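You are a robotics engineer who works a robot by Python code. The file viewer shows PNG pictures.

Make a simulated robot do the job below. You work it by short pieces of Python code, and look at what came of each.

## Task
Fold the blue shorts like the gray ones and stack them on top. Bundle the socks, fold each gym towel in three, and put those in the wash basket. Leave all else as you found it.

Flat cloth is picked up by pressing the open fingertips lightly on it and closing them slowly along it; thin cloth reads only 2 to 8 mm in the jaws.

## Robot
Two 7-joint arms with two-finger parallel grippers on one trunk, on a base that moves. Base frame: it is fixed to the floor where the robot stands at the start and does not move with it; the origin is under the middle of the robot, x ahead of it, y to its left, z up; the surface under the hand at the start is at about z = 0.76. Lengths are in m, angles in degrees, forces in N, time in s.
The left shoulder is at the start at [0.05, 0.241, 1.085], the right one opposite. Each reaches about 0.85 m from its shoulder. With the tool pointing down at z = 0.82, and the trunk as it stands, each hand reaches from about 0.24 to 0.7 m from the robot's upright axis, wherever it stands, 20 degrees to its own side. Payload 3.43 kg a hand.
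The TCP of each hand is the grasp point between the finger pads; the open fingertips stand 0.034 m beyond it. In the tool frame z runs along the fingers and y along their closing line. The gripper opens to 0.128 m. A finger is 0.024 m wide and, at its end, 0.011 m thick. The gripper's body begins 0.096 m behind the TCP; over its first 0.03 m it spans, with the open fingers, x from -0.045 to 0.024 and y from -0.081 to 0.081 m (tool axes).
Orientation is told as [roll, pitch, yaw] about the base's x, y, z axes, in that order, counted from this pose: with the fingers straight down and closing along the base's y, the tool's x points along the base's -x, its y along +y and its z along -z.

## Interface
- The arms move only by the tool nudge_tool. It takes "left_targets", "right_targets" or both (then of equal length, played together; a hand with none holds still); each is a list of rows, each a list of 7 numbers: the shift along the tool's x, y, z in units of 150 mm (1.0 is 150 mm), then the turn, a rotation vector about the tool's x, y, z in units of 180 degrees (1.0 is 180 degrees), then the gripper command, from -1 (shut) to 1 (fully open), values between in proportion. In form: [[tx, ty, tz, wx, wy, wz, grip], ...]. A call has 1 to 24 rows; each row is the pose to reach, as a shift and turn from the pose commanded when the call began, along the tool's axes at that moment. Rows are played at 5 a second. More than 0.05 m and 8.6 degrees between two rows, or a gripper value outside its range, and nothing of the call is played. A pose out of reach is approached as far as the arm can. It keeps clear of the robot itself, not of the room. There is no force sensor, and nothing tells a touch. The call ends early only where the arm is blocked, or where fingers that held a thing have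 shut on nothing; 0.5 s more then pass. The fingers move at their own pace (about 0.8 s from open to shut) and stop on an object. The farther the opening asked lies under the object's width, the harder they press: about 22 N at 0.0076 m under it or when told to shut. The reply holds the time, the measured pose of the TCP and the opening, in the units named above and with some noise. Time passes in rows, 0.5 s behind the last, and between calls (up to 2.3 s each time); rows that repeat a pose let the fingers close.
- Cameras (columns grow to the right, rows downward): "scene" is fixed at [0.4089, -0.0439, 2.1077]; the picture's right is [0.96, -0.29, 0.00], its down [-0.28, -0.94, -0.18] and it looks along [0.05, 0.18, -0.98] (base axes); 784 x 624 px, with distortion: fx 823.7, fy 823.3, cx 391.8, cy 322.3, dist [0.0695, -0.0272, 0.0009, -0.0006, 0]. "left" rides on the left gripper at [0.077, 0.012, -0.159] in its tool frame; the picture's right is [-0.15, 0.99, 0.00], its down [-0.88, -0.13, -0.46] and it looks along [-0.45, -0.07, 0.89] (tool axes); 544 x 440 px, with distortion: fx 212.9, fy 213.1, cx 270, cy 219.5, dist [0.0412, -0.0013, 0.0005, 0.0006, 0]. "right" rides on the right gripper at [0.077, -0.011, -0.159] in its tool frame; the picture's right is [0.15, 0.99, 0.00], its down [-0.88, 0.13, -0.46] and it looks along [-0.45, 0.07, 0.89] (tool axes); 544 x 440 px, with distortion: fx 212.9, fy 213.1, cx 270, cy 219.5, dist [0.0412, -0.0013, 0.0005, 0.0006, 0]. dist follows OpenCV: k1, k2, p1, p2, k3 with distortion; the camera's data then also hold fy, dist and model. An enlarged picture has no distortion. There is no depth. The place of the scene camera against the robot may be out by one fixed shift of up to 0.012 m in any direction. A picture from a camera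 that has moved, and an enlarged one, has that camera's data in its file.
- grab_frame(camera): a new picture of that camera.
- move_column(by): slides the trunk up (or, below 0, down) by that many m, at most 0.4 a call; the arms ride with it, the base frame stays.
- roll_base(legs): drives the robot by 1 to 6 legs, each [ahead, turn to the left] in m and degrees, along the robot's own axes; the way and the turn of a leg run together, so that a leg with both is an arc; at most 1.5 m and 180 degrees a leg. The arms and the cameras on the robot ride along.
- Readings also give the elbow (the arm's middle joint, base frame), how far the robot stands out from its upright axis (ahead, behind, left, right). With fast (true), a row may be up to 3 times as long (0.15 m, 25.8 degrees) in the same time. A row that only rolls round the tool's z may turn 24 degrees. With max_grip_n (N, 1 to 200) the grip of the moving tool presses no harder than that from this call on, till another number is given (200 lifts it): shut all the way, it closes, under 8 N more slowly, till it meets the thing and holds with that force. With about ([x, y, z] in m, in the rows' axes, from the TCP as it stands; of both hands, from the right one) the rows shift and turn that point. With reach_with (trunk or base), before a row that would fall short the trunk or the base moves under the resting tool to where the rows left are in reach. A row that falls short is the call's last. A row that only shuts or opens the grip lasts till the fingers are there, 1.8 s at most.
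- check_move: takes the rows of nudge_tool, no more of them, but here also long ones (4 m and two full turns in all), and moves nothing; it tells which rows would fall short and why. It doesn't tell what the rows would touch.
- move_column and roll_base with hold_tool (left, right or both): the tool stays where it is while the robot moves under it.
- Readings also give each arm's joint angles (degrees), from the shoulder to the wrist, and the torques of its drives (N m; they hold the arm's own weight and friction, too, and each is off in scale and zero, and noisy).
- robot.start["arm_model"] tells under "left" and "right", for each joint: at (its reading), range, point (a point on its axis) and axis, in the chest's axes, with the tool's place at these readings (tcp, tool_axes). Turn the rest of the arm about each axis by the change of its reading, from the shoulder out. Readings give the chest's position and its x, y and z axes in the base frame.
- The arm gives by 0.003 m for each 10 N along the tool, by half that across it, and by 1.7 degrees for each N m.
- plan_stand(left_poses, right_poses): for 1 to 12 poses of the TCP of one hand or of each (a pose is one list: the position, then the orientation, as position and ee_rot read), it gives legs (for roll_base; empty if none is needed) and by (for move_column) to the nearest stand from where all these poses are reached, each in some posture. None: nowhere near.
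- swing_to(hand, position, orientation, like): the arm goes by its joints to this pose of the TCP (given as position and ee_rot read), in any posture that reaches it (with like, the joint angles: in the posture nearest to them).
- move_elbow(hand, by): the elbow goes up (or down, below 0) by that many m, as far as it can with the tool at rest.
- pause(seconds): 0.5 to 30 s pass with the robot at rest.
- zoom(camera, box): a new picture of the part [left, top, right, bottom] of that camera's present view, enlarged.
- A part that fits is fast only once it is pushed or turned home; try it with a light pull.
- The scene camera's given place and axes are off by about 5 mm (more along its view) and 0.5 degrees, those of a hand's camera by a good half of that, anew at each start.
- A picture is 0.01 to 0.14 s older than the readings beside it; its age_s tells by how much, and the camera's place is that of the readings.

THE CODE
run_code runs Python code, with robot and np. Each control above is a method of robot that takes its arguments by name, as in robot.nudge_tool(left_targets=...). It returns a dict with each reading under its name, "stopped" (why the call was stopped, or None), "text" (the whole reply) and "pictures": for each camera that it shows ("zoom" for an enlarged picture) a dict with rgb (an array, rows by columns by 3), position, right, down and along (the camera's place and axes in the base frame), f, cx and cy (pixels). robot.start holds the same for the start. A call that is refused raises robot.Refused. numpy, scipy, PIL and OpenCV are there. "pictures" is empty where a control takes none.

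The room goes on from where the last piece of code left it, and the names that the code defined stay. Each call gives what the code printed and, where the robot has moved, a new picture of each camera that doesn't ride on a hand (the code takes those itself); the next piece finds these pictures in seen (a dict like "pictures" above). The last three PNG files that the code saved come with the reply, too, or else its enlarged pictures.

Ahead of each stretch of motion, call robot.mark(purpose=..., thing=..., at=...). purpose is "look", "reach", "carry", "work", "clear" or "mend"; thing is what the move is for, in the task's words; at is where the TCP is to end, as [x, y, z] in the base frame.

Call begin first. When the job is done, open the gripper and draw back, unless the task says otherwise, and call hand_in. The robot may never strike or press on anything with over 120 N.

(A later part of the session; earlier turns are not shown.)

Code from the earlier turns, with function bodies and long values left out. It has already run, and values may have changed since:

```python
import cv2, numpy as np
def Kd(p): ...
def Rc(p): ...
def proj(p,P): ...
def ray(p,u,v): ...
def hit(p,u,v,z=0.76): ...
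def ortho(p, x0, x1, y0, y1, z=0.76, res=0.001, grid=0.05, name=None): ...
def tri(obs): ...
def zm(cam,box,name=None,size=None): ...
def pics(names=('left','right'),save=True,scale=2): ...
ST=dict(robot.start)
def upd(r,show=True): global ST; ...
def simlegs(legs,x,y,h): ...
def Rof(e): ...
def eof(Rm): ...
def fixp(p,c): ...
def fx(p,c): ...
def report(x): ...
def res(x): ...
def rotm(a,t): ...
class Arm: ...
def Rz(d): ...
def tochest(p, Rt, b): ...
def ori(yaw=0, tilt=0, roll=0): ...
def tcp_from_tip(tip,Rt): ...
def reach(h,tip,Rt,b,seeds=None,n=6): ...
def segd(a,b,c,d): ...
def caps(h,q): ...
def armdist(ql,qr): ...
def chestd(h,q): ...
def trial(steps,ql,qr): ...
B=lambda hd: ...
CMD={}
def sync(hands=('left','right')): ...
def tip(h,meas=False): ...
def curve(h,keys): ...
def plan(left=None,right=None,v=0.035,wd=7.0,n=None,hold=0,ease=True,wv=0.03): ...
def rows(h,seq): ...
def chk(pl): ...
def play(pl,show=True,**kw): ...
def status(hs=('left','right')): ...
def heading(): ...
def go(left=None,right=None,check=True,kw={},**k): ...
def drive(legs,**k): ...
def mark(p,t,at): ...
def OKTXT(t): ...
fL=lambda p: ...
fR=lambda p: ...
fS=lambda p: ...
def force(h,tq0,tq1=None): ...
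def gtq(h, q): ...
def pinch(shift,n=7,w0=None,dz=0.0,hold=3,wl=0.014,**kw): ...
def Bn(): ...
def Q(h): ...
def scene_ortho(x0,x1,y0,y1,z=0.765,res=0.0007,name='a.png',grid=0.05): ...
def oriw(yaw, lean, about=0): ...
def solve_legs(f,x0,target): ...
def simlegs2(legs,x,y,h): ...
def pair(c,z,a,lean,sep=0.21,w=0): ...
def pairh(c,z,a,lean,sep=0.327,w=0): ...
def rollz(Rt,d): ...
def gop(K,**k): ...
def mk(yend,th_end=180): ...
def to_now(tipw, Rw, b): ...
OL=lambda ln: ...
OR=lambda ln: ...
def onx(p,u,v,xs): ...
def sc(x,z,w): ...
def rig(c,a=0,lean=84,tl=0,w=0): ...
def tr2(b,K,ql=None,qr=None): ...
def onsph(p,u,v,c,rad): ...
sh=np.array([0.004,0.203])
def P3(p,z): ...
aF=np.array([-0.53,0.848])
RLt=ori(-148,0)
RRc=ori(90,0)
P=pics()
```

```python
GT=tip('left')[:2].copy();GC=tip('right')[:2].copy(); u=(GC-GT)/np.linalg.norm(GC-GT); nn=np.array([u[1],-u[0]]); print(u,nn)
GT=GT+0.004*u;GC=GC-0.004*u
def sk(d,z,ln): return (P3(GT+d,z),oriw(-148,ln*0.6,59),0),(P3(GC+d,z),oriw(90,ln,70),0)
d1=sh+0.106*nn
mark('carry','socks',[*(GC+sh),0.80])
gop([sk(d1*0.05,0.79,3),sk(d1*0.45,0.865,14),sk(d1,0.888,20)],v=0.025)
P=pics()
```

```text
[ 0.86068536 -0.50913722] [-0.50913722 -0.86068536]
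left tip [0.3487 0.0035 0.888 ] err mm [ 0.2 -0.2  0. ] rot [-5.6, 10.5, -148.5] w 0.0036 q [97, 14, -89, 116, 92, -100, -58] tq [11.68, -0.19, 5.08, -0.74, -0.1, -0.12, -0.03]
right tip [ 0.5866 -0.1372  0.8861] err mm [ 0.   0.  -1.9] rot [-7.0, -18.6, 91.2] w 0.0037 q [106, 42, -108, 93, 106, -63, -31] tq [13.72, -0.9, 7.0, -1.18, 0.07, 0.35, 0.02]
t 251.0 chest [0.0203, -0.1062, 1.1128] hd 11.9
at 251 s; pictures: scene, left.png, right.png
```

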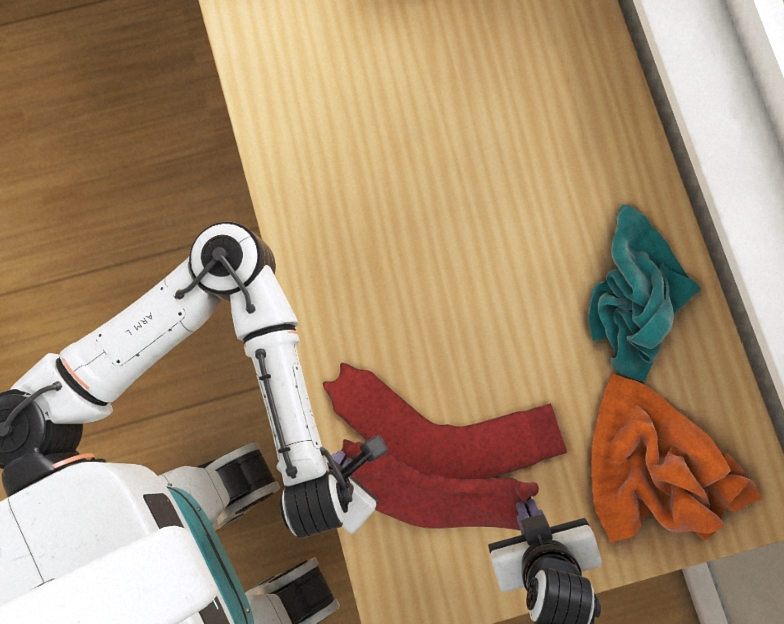

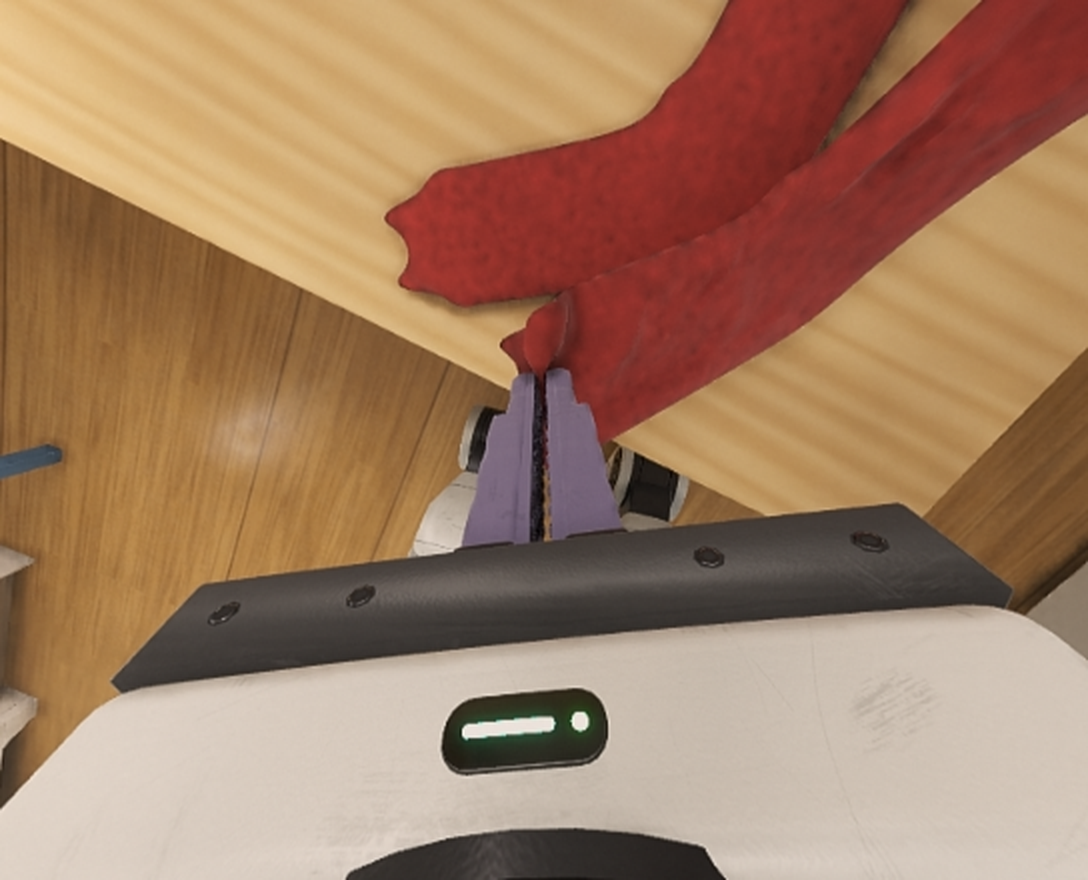

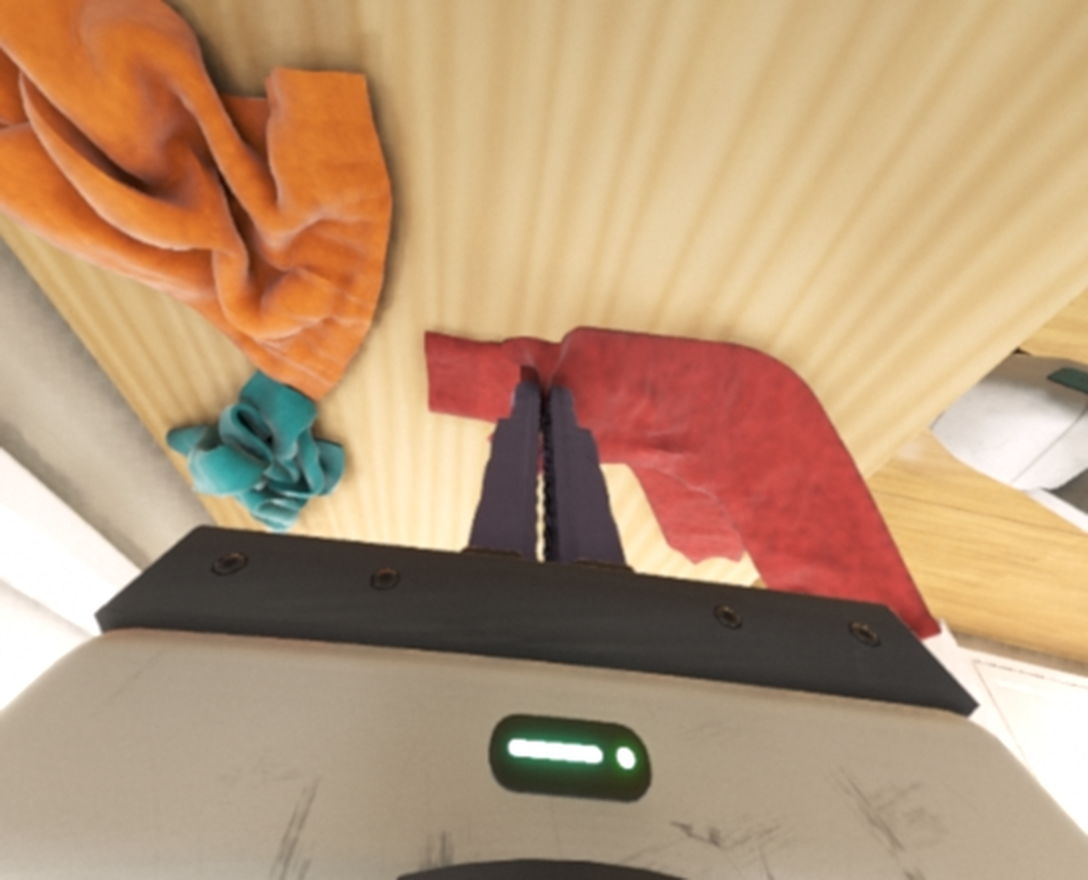

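```python
Sx=fS(seen['scene']); Rx=fR(P['right'])
for s in [(415,525),(425,527),(435,528)]:
    for rr in [(380,175),(392,181),(402,191)]:
        X,e=tri([(Sx,*s),(Rx,*rr)]); print(s,rr,X.round(3),e, 'n',round(float((X[:2]-tip('left')[:2])@nn),3))
```

```text
(415, 525) (380, 175) [ 0.433 -0.117  0.748] [array([ 3.4, -4.9]), array([ 7.3, -2.4])] n 0.061
(415, 525) (392, 181) [ 0.428 -0.119  0.769] [array([ 1.3, -2. ]), array([ 3.1, -1.1])] n 0.065
(415, 525) (402, 191) [ 0.426 -0.12   0.794] [array([ 0.2, -0.2]), array([ 0.4, -0.1])] n 0.067
(425, 527) (380, 175) [ 0.445 -0.126  0.767] [array([ 2.2, -3.3]), array([ 5. , -1.7])] n 0.062
(425, 527) (392, 181) [ 0.44  -0.128  0.787] [array([ 0.3, -0.4]), array([ 0.7, -0.3])] n 0.066
(425, 527) (402, 191) [ 0.437 -0.128  0.81 ] [array([-0.6,  1.3]), array([-2. ,  0.7])] n 0.068
(435, 528) (380, 175) [ 0.456 -0.133  0.785] [array([ 0.9, -1.2]), array([ 2. , -0.7])] n 0.063
(435, 528) (392, 181) [ 0.451 -0.135  0.803] [array([-0.8,  1.5]), array([-2.4,  0.8])] n 0.067
(435, 528) (402, 191) [ 0.449 -0.135  0.825] [array([-1.7,  3.2]), array([-5.4,  1.8])] n 0.068
at 251 s; pictures: none, as the robot has not moved
```

```python
def sk2(d,z,ln,e=0.0,lr=None): return (P3(GT+d-e*u,z),oriw(-148,ln*0.6,59),0),(P3(GC+d+e*u,z),oriw(90,ln if lr is None else lr,80),0)
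gop([sk2(sh+0.052*nn,0.878,20),sk2(sh+0.036*nn,0.852,18),sk2(sh+0.012*nn,0.805,10,0.001,14),sk2(sh,0.7665,0,0.002,12)],v=0.022)
P=pics()
```

```text
left tip [0.4    0.0958 0.7665] err mm [-0.8 -0.1  0. ] rot [0.1, 0.4, -148.2] w 0.0036 q [83, 34, -97, 108, 81, -82, -85] tq [13.36, 0.46, 5.27, 0.73, -0.1, 0.0, 0.03]
right tip [ 0.6425 -0.0472  0.7663] err mm [ 0.2 -0.3 -0.2] rot [-2.1, -11.8, 90.2] w 0.0036 q [90, 11, -110, 50, 110, -64, -43] tq [15.87, 0.47, 3.57, -0.23, 0.03, 0.3, 0.18]
t 253.4 chest [0.0198, -0.1063, 1.1146] hd 11.9
at 253 s; pictures: scene, left.png, right.png
```

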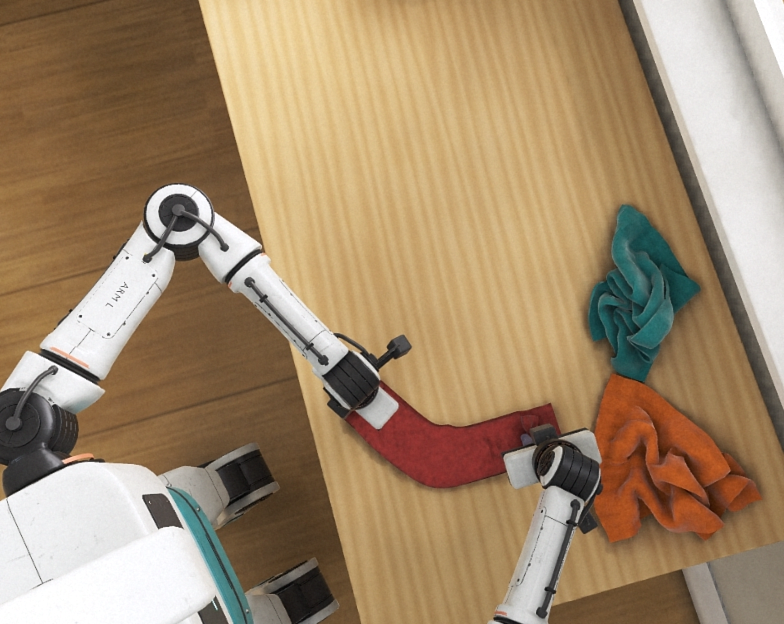

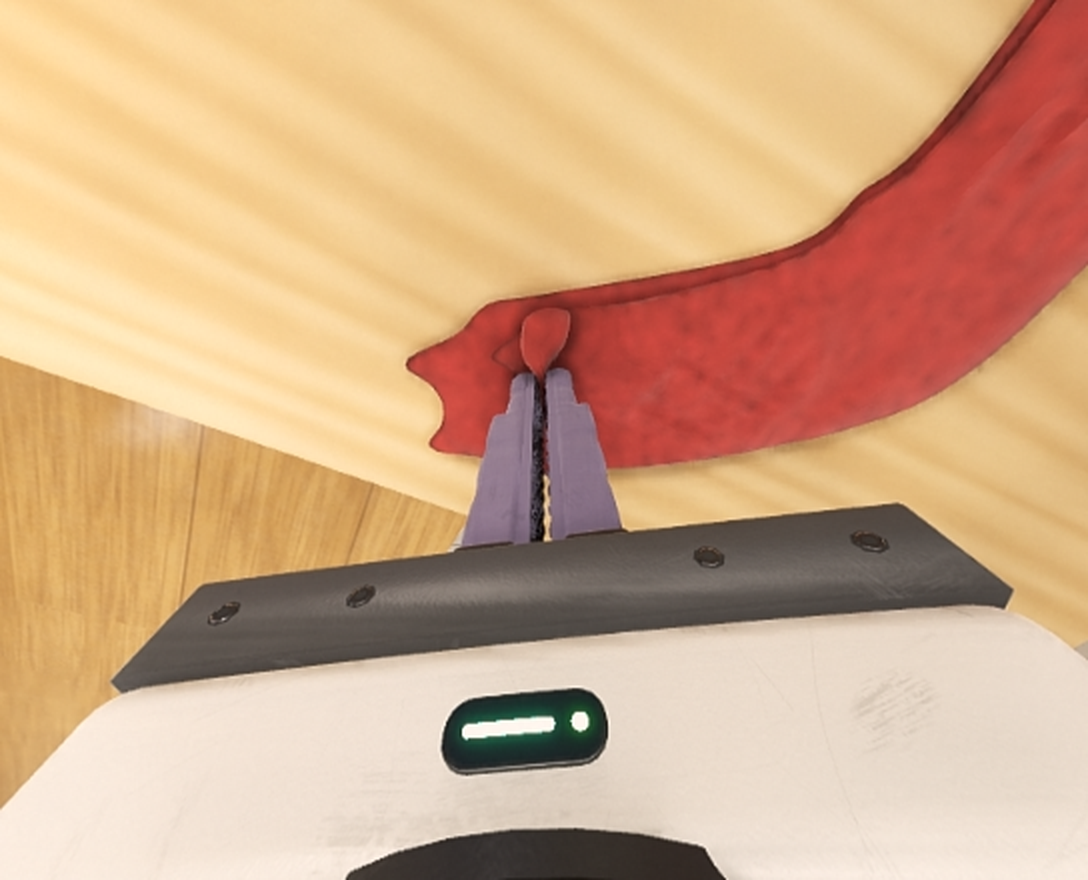

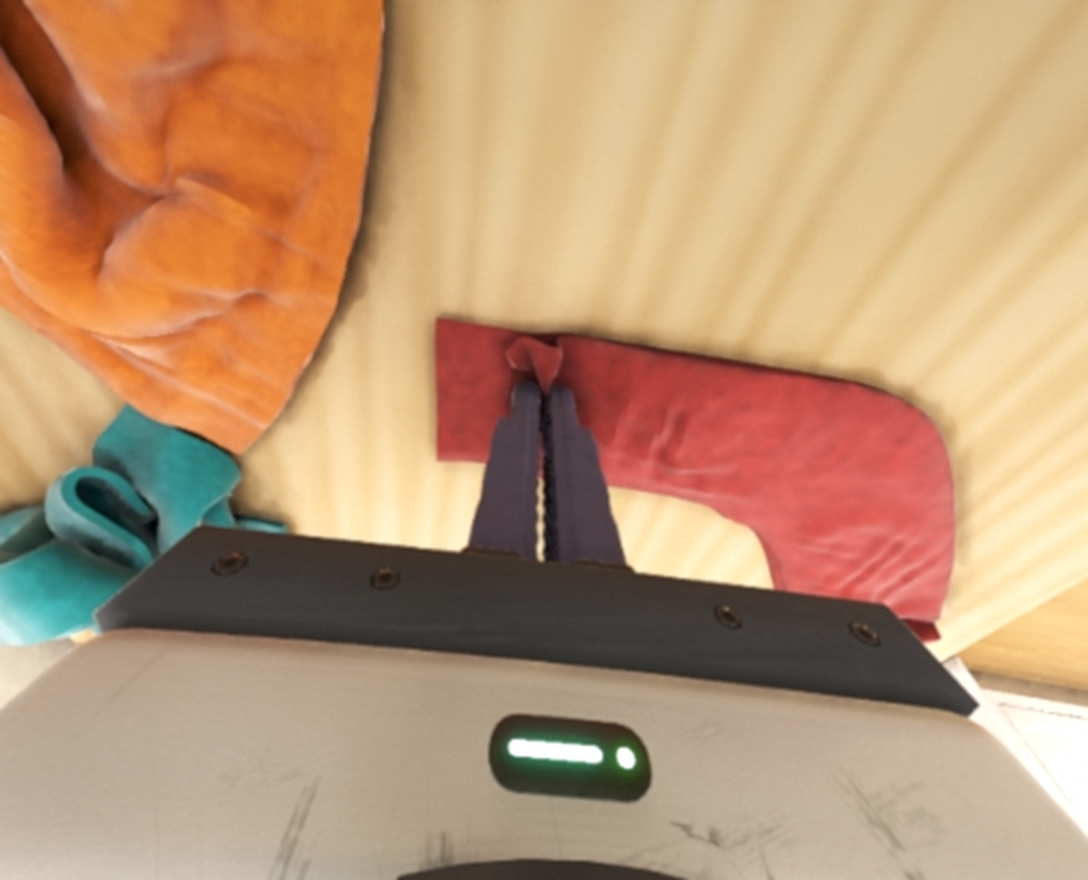

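```python
b=Bn(); ql=np.array(ST['left_joint angles']);qr=np.array(ST['right_joint angles'])
N1=np.array([0.372,0.140])
def sF(s,z): return P3(N1-s*aF,z)
Wr=((0.66,-0.15,0.86),oriw(80,15,70))
trial([(b,(sF(.057,.765),ori(-148)),Wr),(b,(sF(.075,.82),oriw(-148,10,122)),Wr),(b,(sF(.16,.778),oriw(-148,28,122)),Wr),
 (b,((0.40,0.24,0.88),ori(-120)),(sF(.135,.765),ori(32,5))),(b,((0.40,0.24,0.88),ori(-120)),((0.49,-0.02,.84),ori(61,10))),(b,((0.40,0.24,0.88),ori(-120)),((0.555,-0.04,.785),ori(90,12,15))),(b,((0.40,0.24,0.88),ori(-120)),((0.67,-0.043,.765),ori(90,14)))],ql,qr)
print(ori(90,12,15)[:,2])
```

```text
hd 11.9 L [0.4  0.09 0.76] [ 83  33 -96 107  81 -82 -85] 0.0 R [ 0.66 -0.15  0.86] [ 101   31 -109   67  110  -68  -36] 0.0 (np.float64(0.205), 'bar', 'bar') (np.float64(0.198), 'fore') (np.float64(0.239), 'fore') span 0.366
hd 11.9 L [0.41 0.08 0.82] [ 90  22 -95  98  90 -95 -84] 0.0 R [ 0.66 -0.15  0.86] [ 101   31 -109   67  110  -68  -36] 0.0 (np.float64(0.152), 'bar', 'bar') (np.float64(0.204), 'fore') (np.float64(0.239), 'fore') span 0.338
hd 11.9 L [0.46 0.   0.78] [  84  -13 -102   50   89 -106  -96] 0.0 R [ 0.66 -0.15  0.86] [ 101   31 -109   67  110  -68  -36] 0.0 (np.float64(0.012), 'fore', 'bar') (np.float64(0.161), 'fore') (np.float64(0.239), 'fore') span 0.268
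hd 11.9 L [0.4  0.24 0.88] [ 93  55 -87 107  93 -95 -80] 0.0 R [0.44 0.03 0.76] [ 101    1 -118   88   98  -61   63] 0.0 (np.float64(0.1), 'fing', 'bar') (np.float64(0.245), 'fore') (np.float64(0.181), 'fore') span 0.247
hd 11.9 L [0.4  0.24 0.88] [ 93  55 -87 107  93 -95 -80] 0.0 R [ 0.49 -0.02  0.84] [ 106   17 -112   95  100  -63   25] 0.0 (np.float64(0.141), 'bar', 'bar') (np.float64(0.245), 'fore') (np.float64(0.198), 'fore') span 0.278
hd 11.9 L [0.4  0.24 0.88] [ 93  55 -87 107  93 -95 -80] 0.0 R [ 0.56 -0.04  0.78] [  87   13 -101   54  114  -79  -40] 0.0 (np.float64(0.22), 'bar', 'bar') (np.float64(0.245), 'fore') (np.float64(0.205), 'fore') span 0.334
hd 11.9 L [0.4  0.24 0.88] [ 93  55 -87 107  93 -95 -80] 0.0 R [ 0.67 -0.04  0.76] [  84    3 -102   28  110  -71  -57] 0.0 (np.float64(0.267), 'bar', 'bar') (np.float64(0.245), 'fore') (np.float64(0.186), 'fore') span 0.408
[-0.25316323  0.20791169 -0.94481803]
at 253 s; pictures: none, as the robot has not moved
```

```python
mark('reach','socks',sF(0.0345,0.795))
c=tip('right').copy(); Rr=CMD['right'][1]; t0=tip('left').copy(); tl=sF(0.0345,0.768)
pl=plan([((t0+tl)/2,None,0.022),(tl,None,0.045),(tl,None,0.045)],[(c+[0.010,0,-0.001],None,0.022),(c+[0.024,0,-0.001],None,0.045),(c+[0.034,0,0.0],None,0.045)],v=0.008,wv=0.011,ease=False)
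play(pl,show=False)
gop([((sF(0.0345,0.765),None,0.045),(c+[0.04,-0.012,0.03],Rr,0.045)),((sF(0.0345,0.761),None,0.045),((0.66,-0.24,0.87),oriw(80,12,70),0.05))],v=0.04)
P=pics()
```

```text
left tip [0.3904 0.1103 0.7636] err mm [ 0.1 -0.4  2.6] rot [0.5, -0.1, -148.2] w 0.045 q [83, 38, -96, 111, 81, -82, -86] tq [10.98, 0.38, 3.92, 0.54, -0.12, 0.19, 0.04]
right tip [ 0.6602 -0.2403  0.8688] err mm [ 0.2 -0.3 -1.2] rot [-2.3, -11.9, 80.2] w 0.0488 q [103, 41, -109, 70, 109, -73, -42] tq [14.89, -0.92, 6.71, -1.06, 0.25, 0.04, -0.01]
t 257.6 chest [0.02, -0.1062, 1.1122] hd 11.9
at 258 s; pictures: scene, left.png, right.png
```

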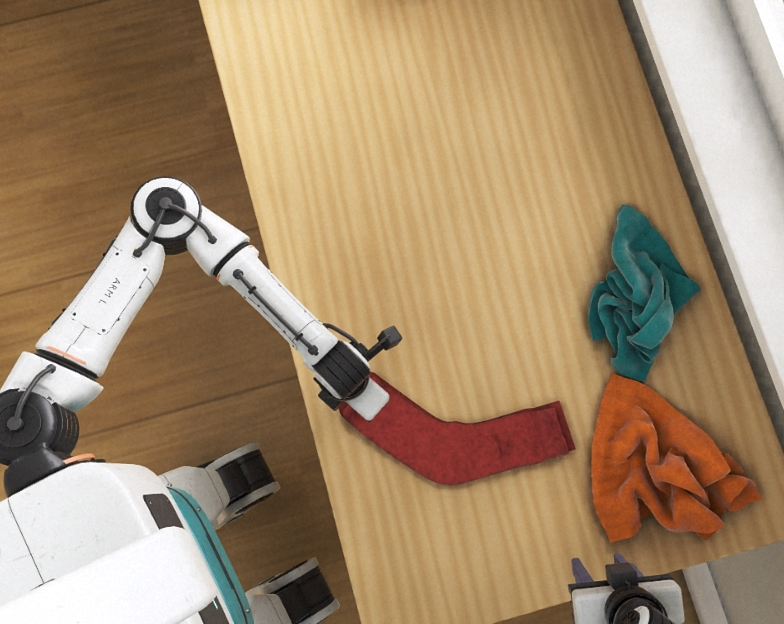

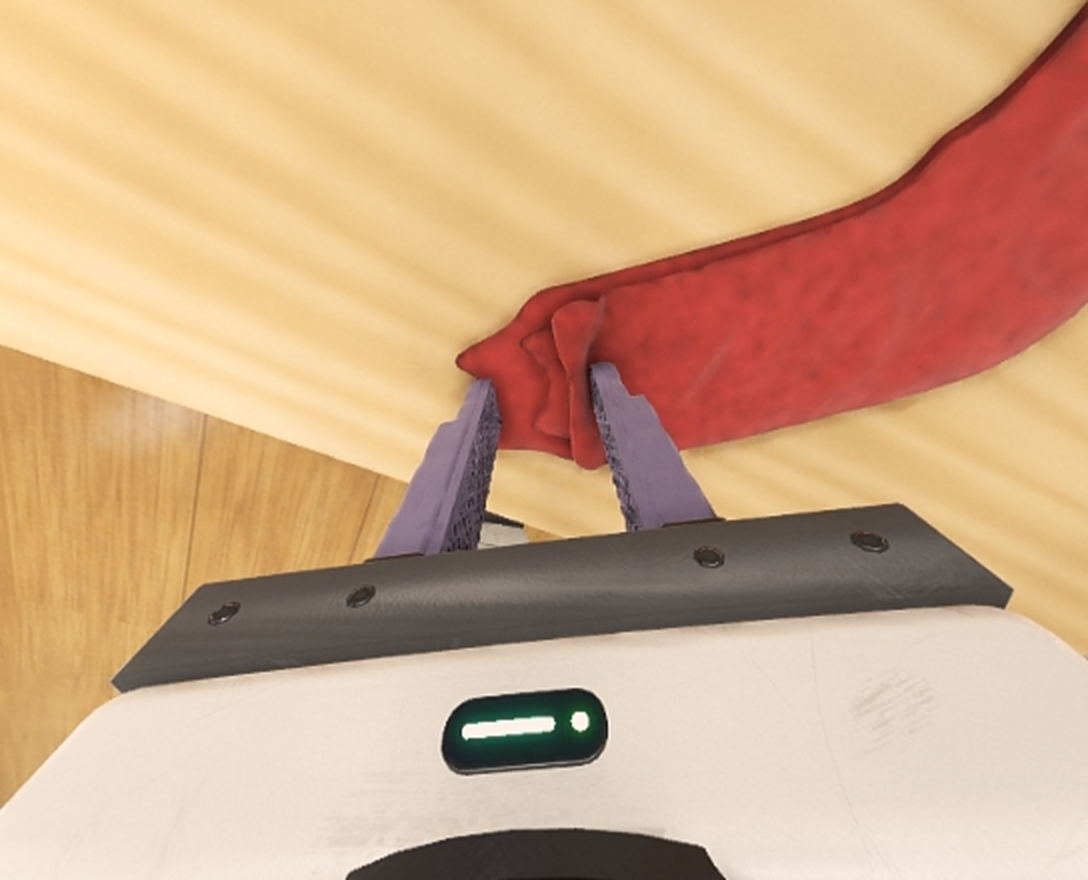

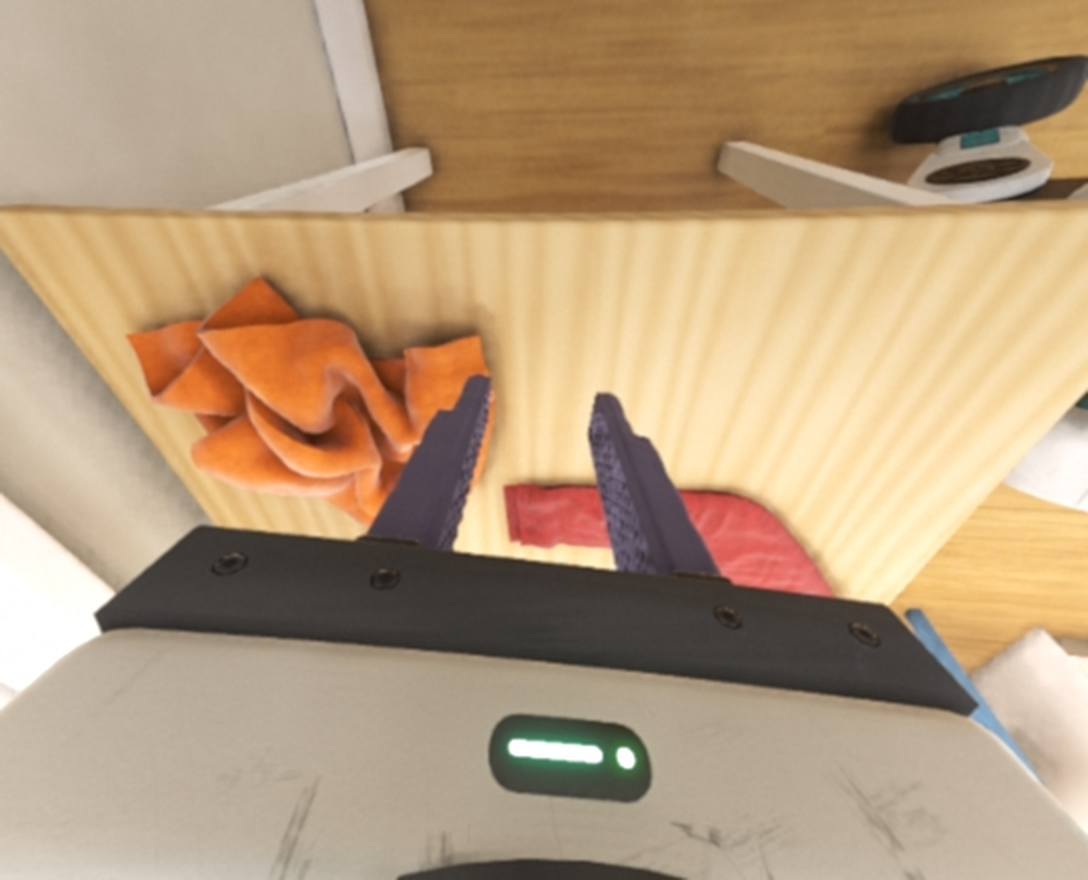

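```python
OV={'r1':fR(P['right'])}
mark('work','socks',sF(0.16,0.81))
pinch({'left':[*(-0.024*aF),0]},n=6,hold=3,dz=-0.001)
P=pics(('left',))
Z=scene_ortho(0.33,0.76,-0.15,0.22,z=0.763,res=0.0006,name='a.png')
```

```text
left tip [0.4035 0.0899 0.7637] err mm [ 0.4 -0.5  3.7] rot [0.0, 0.1, -148.2] w 0.0039 q [83, 33, -96, 107, 81, -82, -85] tq [10.42, -0.34, 3.09, 0.08, -0.13, 0.55, -0.01]
t 259.5 chest [0.0197, -0.1063, 1.1123] hd 11.9
at 260 s; pictures: scene, left.png, a.png
```

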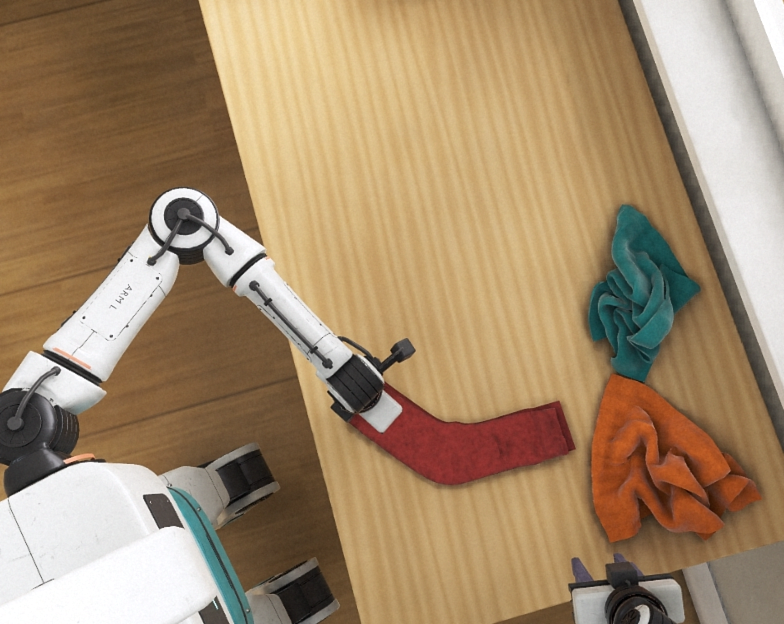

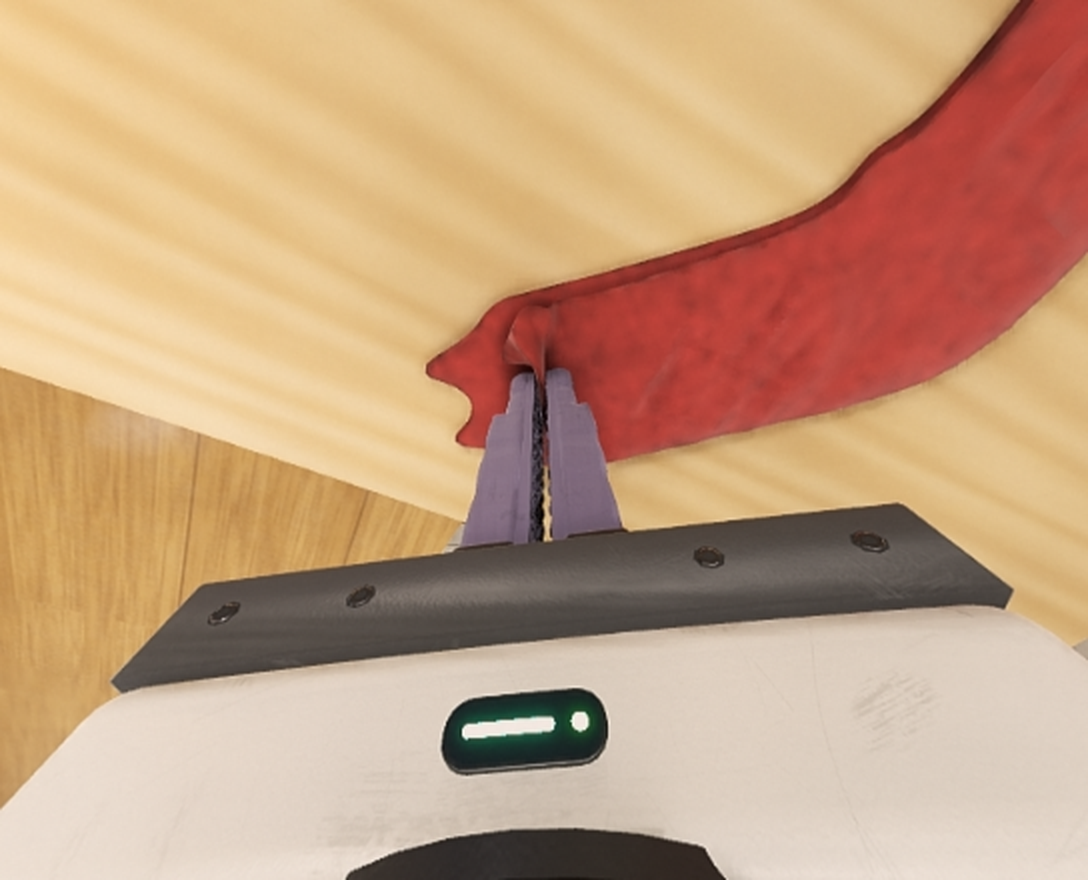

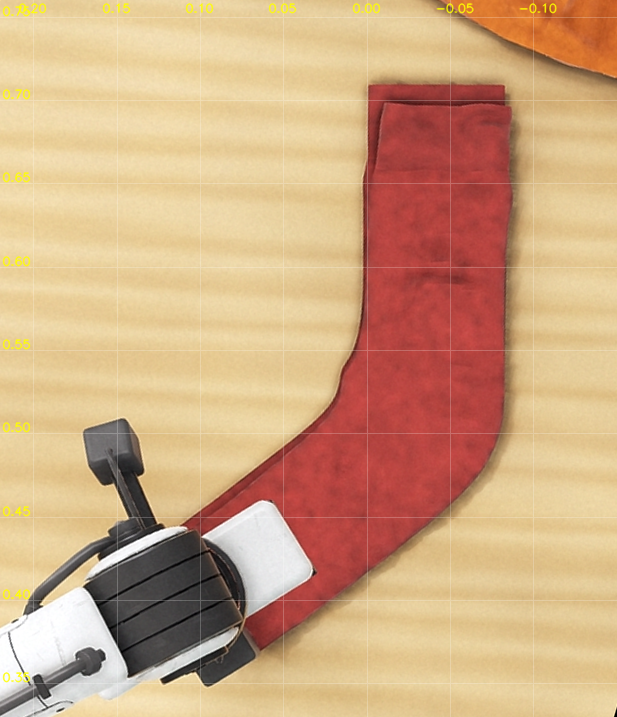

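```python
mark('mend','socks',sF(0.065,0.795))
Rk=lambda d: oriw(-148,d,-58)
go(left=[(sF(0.052,0.768),Rk(1),0.02),(sF(0.043,0.769),Rk(2.7),0.045),(sF(0.043,0.760),Rk(2.7),0.045)],v=0.008,wv=0.015,ease=False)
go(left=[(sF(0.0505,0.760),Rk(3.6),0.030),(sF(0.0585,0.760),Rk(5.8),0.014)],n=6,ease=False)
go(left=[(sF(0.065,0.7605),Rk(7),0.0)],n=1,hold=2,ease=False)
P=pics(('left',))
```

```text
left tip [0.3945 0.1028 0.7629] err mm [-0.2 -0.7  2.9] rot [2.7, 0.0, -148.1] w 0.0453 q [82, 38, -95, 111, 80, -80, -86] tq [9.89, 0.69, 3.28, 0.84, -0.18, 0.55, 0.0]
t 261.7 chest [0.0198, -0.1064, 1.1124] hd 11.9
left tip [0.403  0.091  0.7632] err mm [0.  0.6 3.2] rot [5.5, 0.2, -148.3] w 0.0135 q [81, 38, -95, 111, 79, -78, -87] tq [9.47, 0.28, 3.6, 0.52, -0.12, 0.45, -0.09]
t 263.2 chest [0.02, -0.1063, 1.1122] hd 11.9
left tip [0.4067 0.0849 0.7634] err mm [0.2 0.1 2.9] rot [7.1, 0.3, -147.9] w 0.0054 q [81, 38, -94, 111, 79, -76, -86] tq [10.35, 0.3, 3.91, 0.78, 0.01, 0.47, -0.02]
t 264.8 chest [0.0199, -0.1063, 1.1122] hd 11.9
at 265 s; pictures: scene, left.png
```

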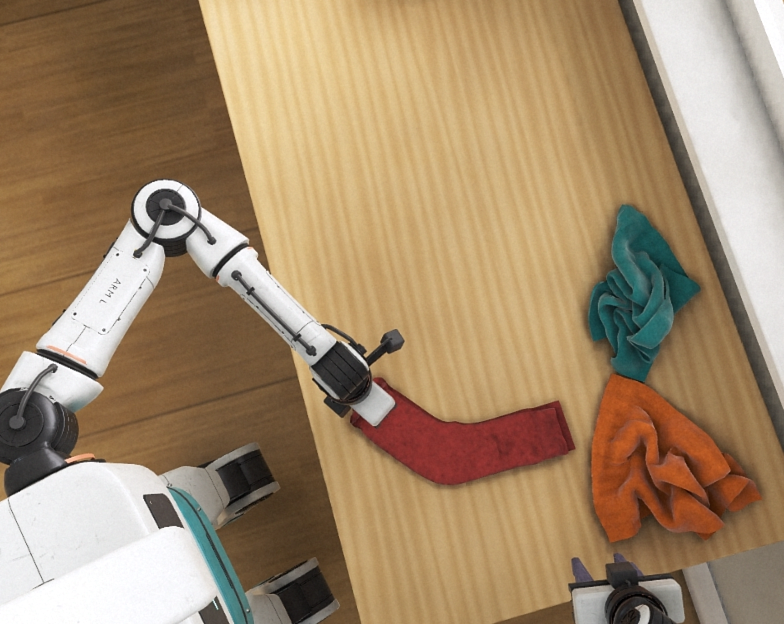

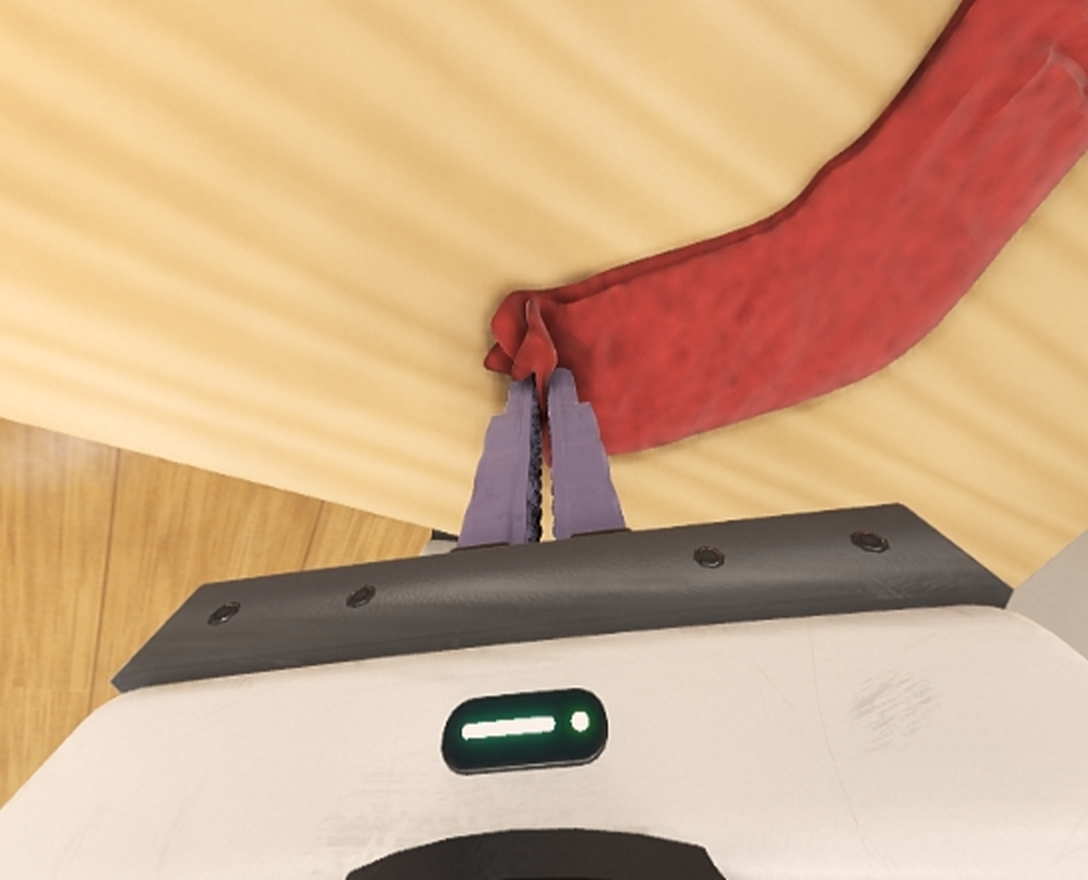

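```python
g0=tip('left')[:2].copy(); dF=np.array([0.63,-0.776])
mark('work','socks',[*(g0+0.108*dF),0.81])
K=lambda s,z,ln,yw=-146: (P3(g0+s*dF,z),oriw(yw,ln,yw+270),0)
go(left=[K(0.008,0.79,-3,-147),K(0.04,0.828,6),K(0.08,0.818,16,-143),K(0.106,0.779,22,-141)],v=0.02)
P=pics(('left',))
```

```text
left tip [0.4728 0.0022 0.7788] err mm [-0.4 -0.5 -0.2] rot [-21.8, 0.1, -141.1] w 0.0053 q [84, -9, -99, 52, 90, -102, -92] tq [15.97, -0.75, 3.78, -0.67, 0.02, -0.43, -0.07]
t 267.3 chest [0.0203, -0.1061, 1.1133] hd 11.9
at 267 s; pictures: scene, left.png
```

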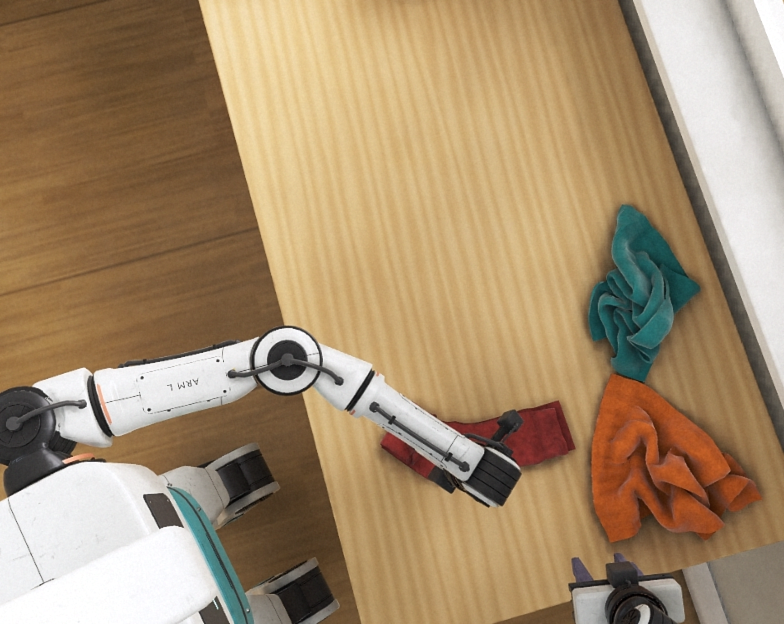

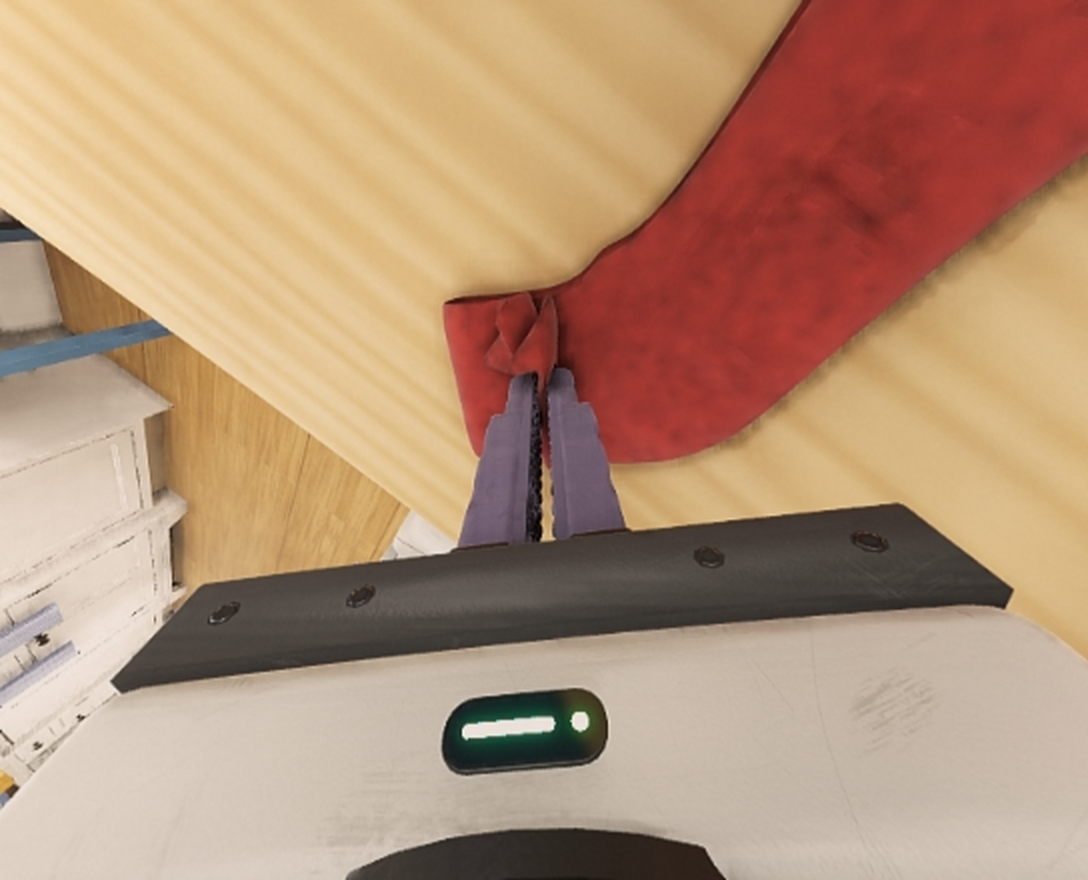

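```python
mark('clear','socks',[0.42,0.25,0.92])
go(left=[K(0.108,0.773,22,-141),(P3(g0+0.119*dF,0.777),oriw(-141,20,129),0.028)],v=0.006,wv=0.01,ease=False)
gop([((P3(g0+0.122*dF,0.815),oriw(-141,15,129),0.032),((0.655,-0.24,0.87),oriw(80,12,70),0.05)),
     (((0.44,0.14,0.88),ori(-130),0.045),((0.59,-0.17,0.87),ori(65,10),0.055)),
     (((0.42,0.27,0.89),ori(-115),0.05),((0.50,-0.04,0.85),ori(42,6),0.06))],v=0.04)
P=pics()
Z=scene_ortho(0.33,0.76,-0.15,0.22,z=0.765,res=0.0006,name='a.png')
```

```text
left tip [ 0.4814 -0.0079  0.7767] err mm [-0.  -0.4 -0.3] rot [-20.0, 0.0, -141.0] w 0.0283 q [84, -10, -98, 50, 89, -101, -93] tq [15.18, -0.44, 3.77, 0.12, 0.0, -0.25, 0.04]
t 268.7 chest [0.0203, -0.1061, 1.1132] hd 11.9
left tip [0.42   0.27   0.8895] err mm [ 0.   0.  -0.5] rot [0.2, 0.0, -115.0] w 0.049 q [94, 55, -87, 100, 93, -96, -82] tq [12.71, -0.31, 5.14, 0.04, -0.06, 0.12, 0.07]
right tip [ 0.5    -0.0403  0.8479] err mm [-0.  -0.3 -2.1] rot [-0.1, -6.0, 41.9] w 0.0587 q [109, 16, -114, 92, 105, -67, 41] tq [13.48, 1.5, 6.57, -1.66, 0.05, 0.01, 0.05]
t 271.7 chest [0.0203, -0.1062, 1.113] hd 11.9
at 272 s; pictures: scene, left.png, right.png, a.png
```

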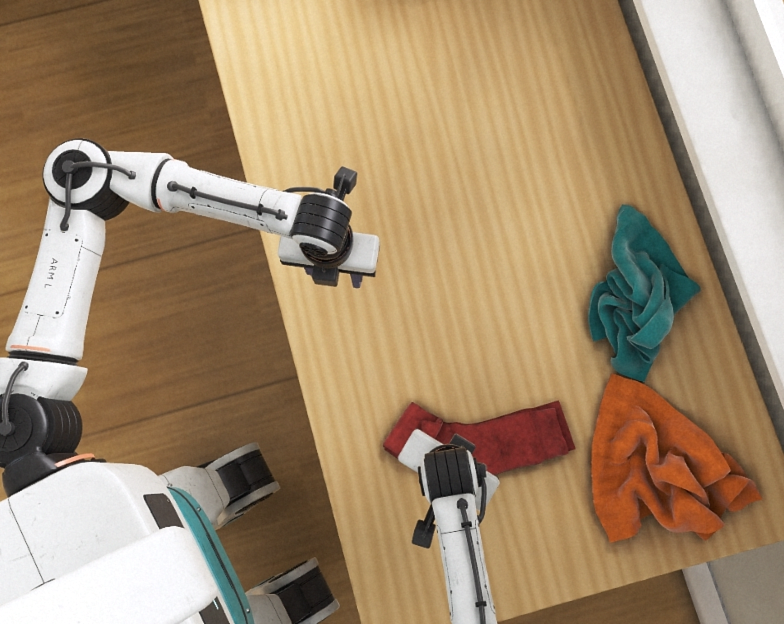

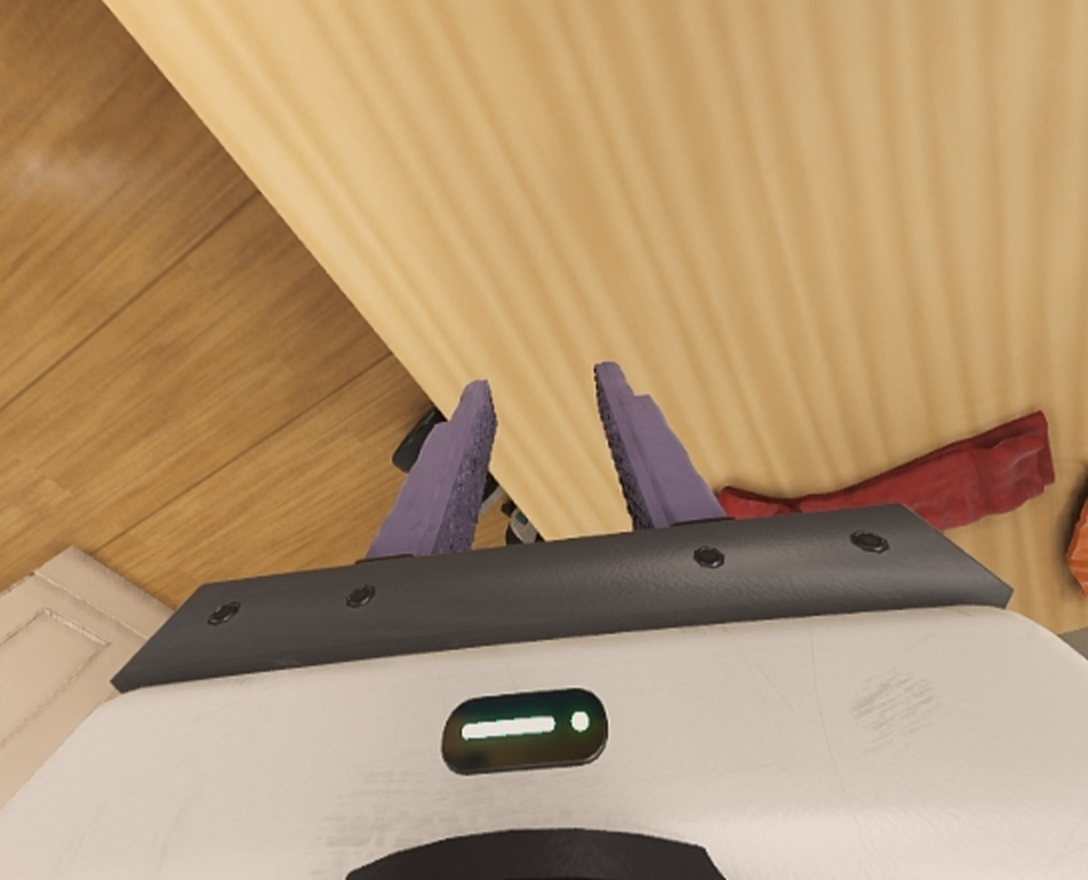

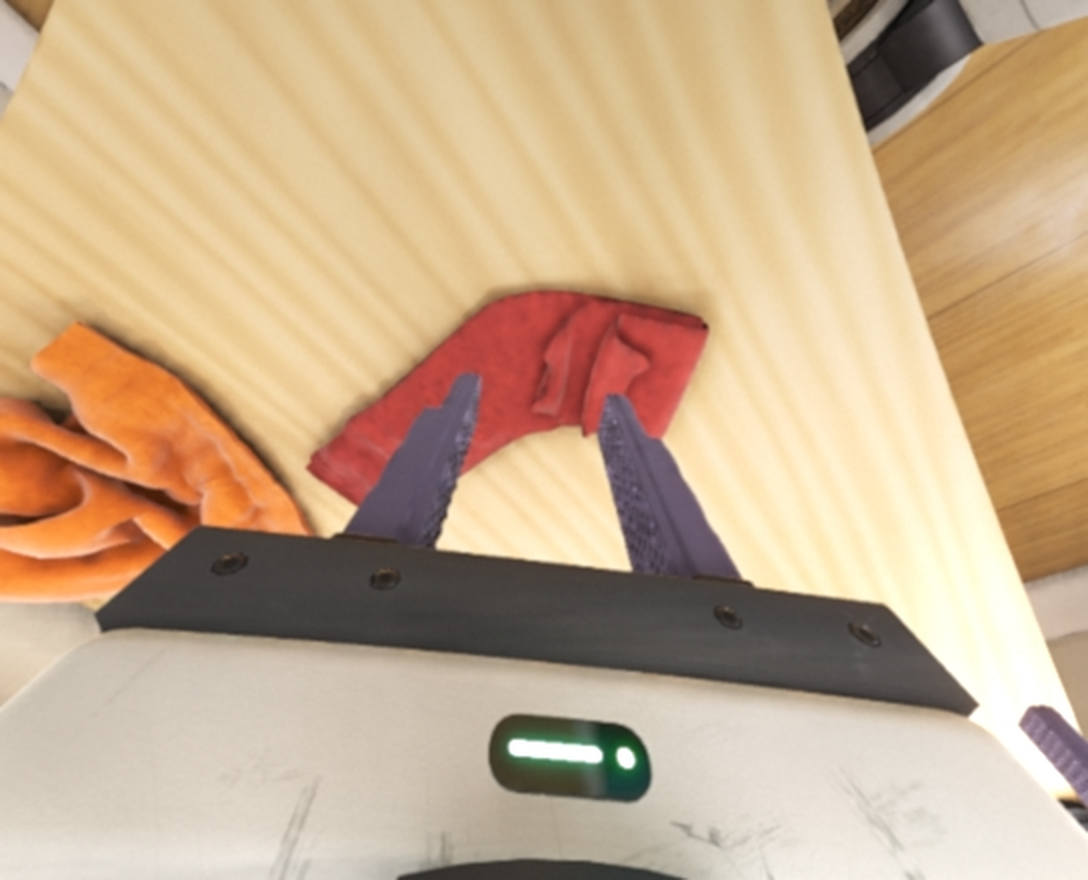

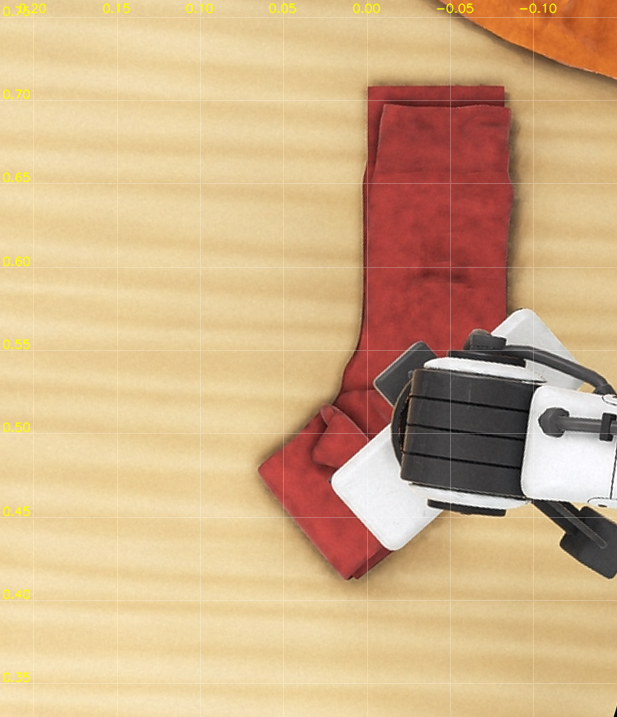

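```python
E=np.array([0.4455,0.0375]); dI=np.array([0.648,-0.762])
Rk=lambda d: oriw(40,d,-50)
mark('reach','socks',[*(E+0.014*dI),0.796])
go(right=[(P3(E+0.016*dI,0.79),Rk(6),0.04),(P3(E+0.014*dI,0.775),Rk(7),0.038),(P3(E+0.014*dI,0.762),Rk(7),0.038)],v=0.025)
P=pics(('right',))
```

```text
right tip [0.4545 0.0265 0.765 ] err mm [-0.  -0.3  3. ] rot [-7.5, 0.0, 39.9] w 0.0382 q [100, -6, -119, 77, 103, -70, 50] tq [9.95, 0.33, 3.71, -1.19, 0.19, 0.89, 0.15]
t 273.6 chest [0.0196, -0.1065, 1.1134] hd 11.9
at 274 s; pictures: scene, right.png
```

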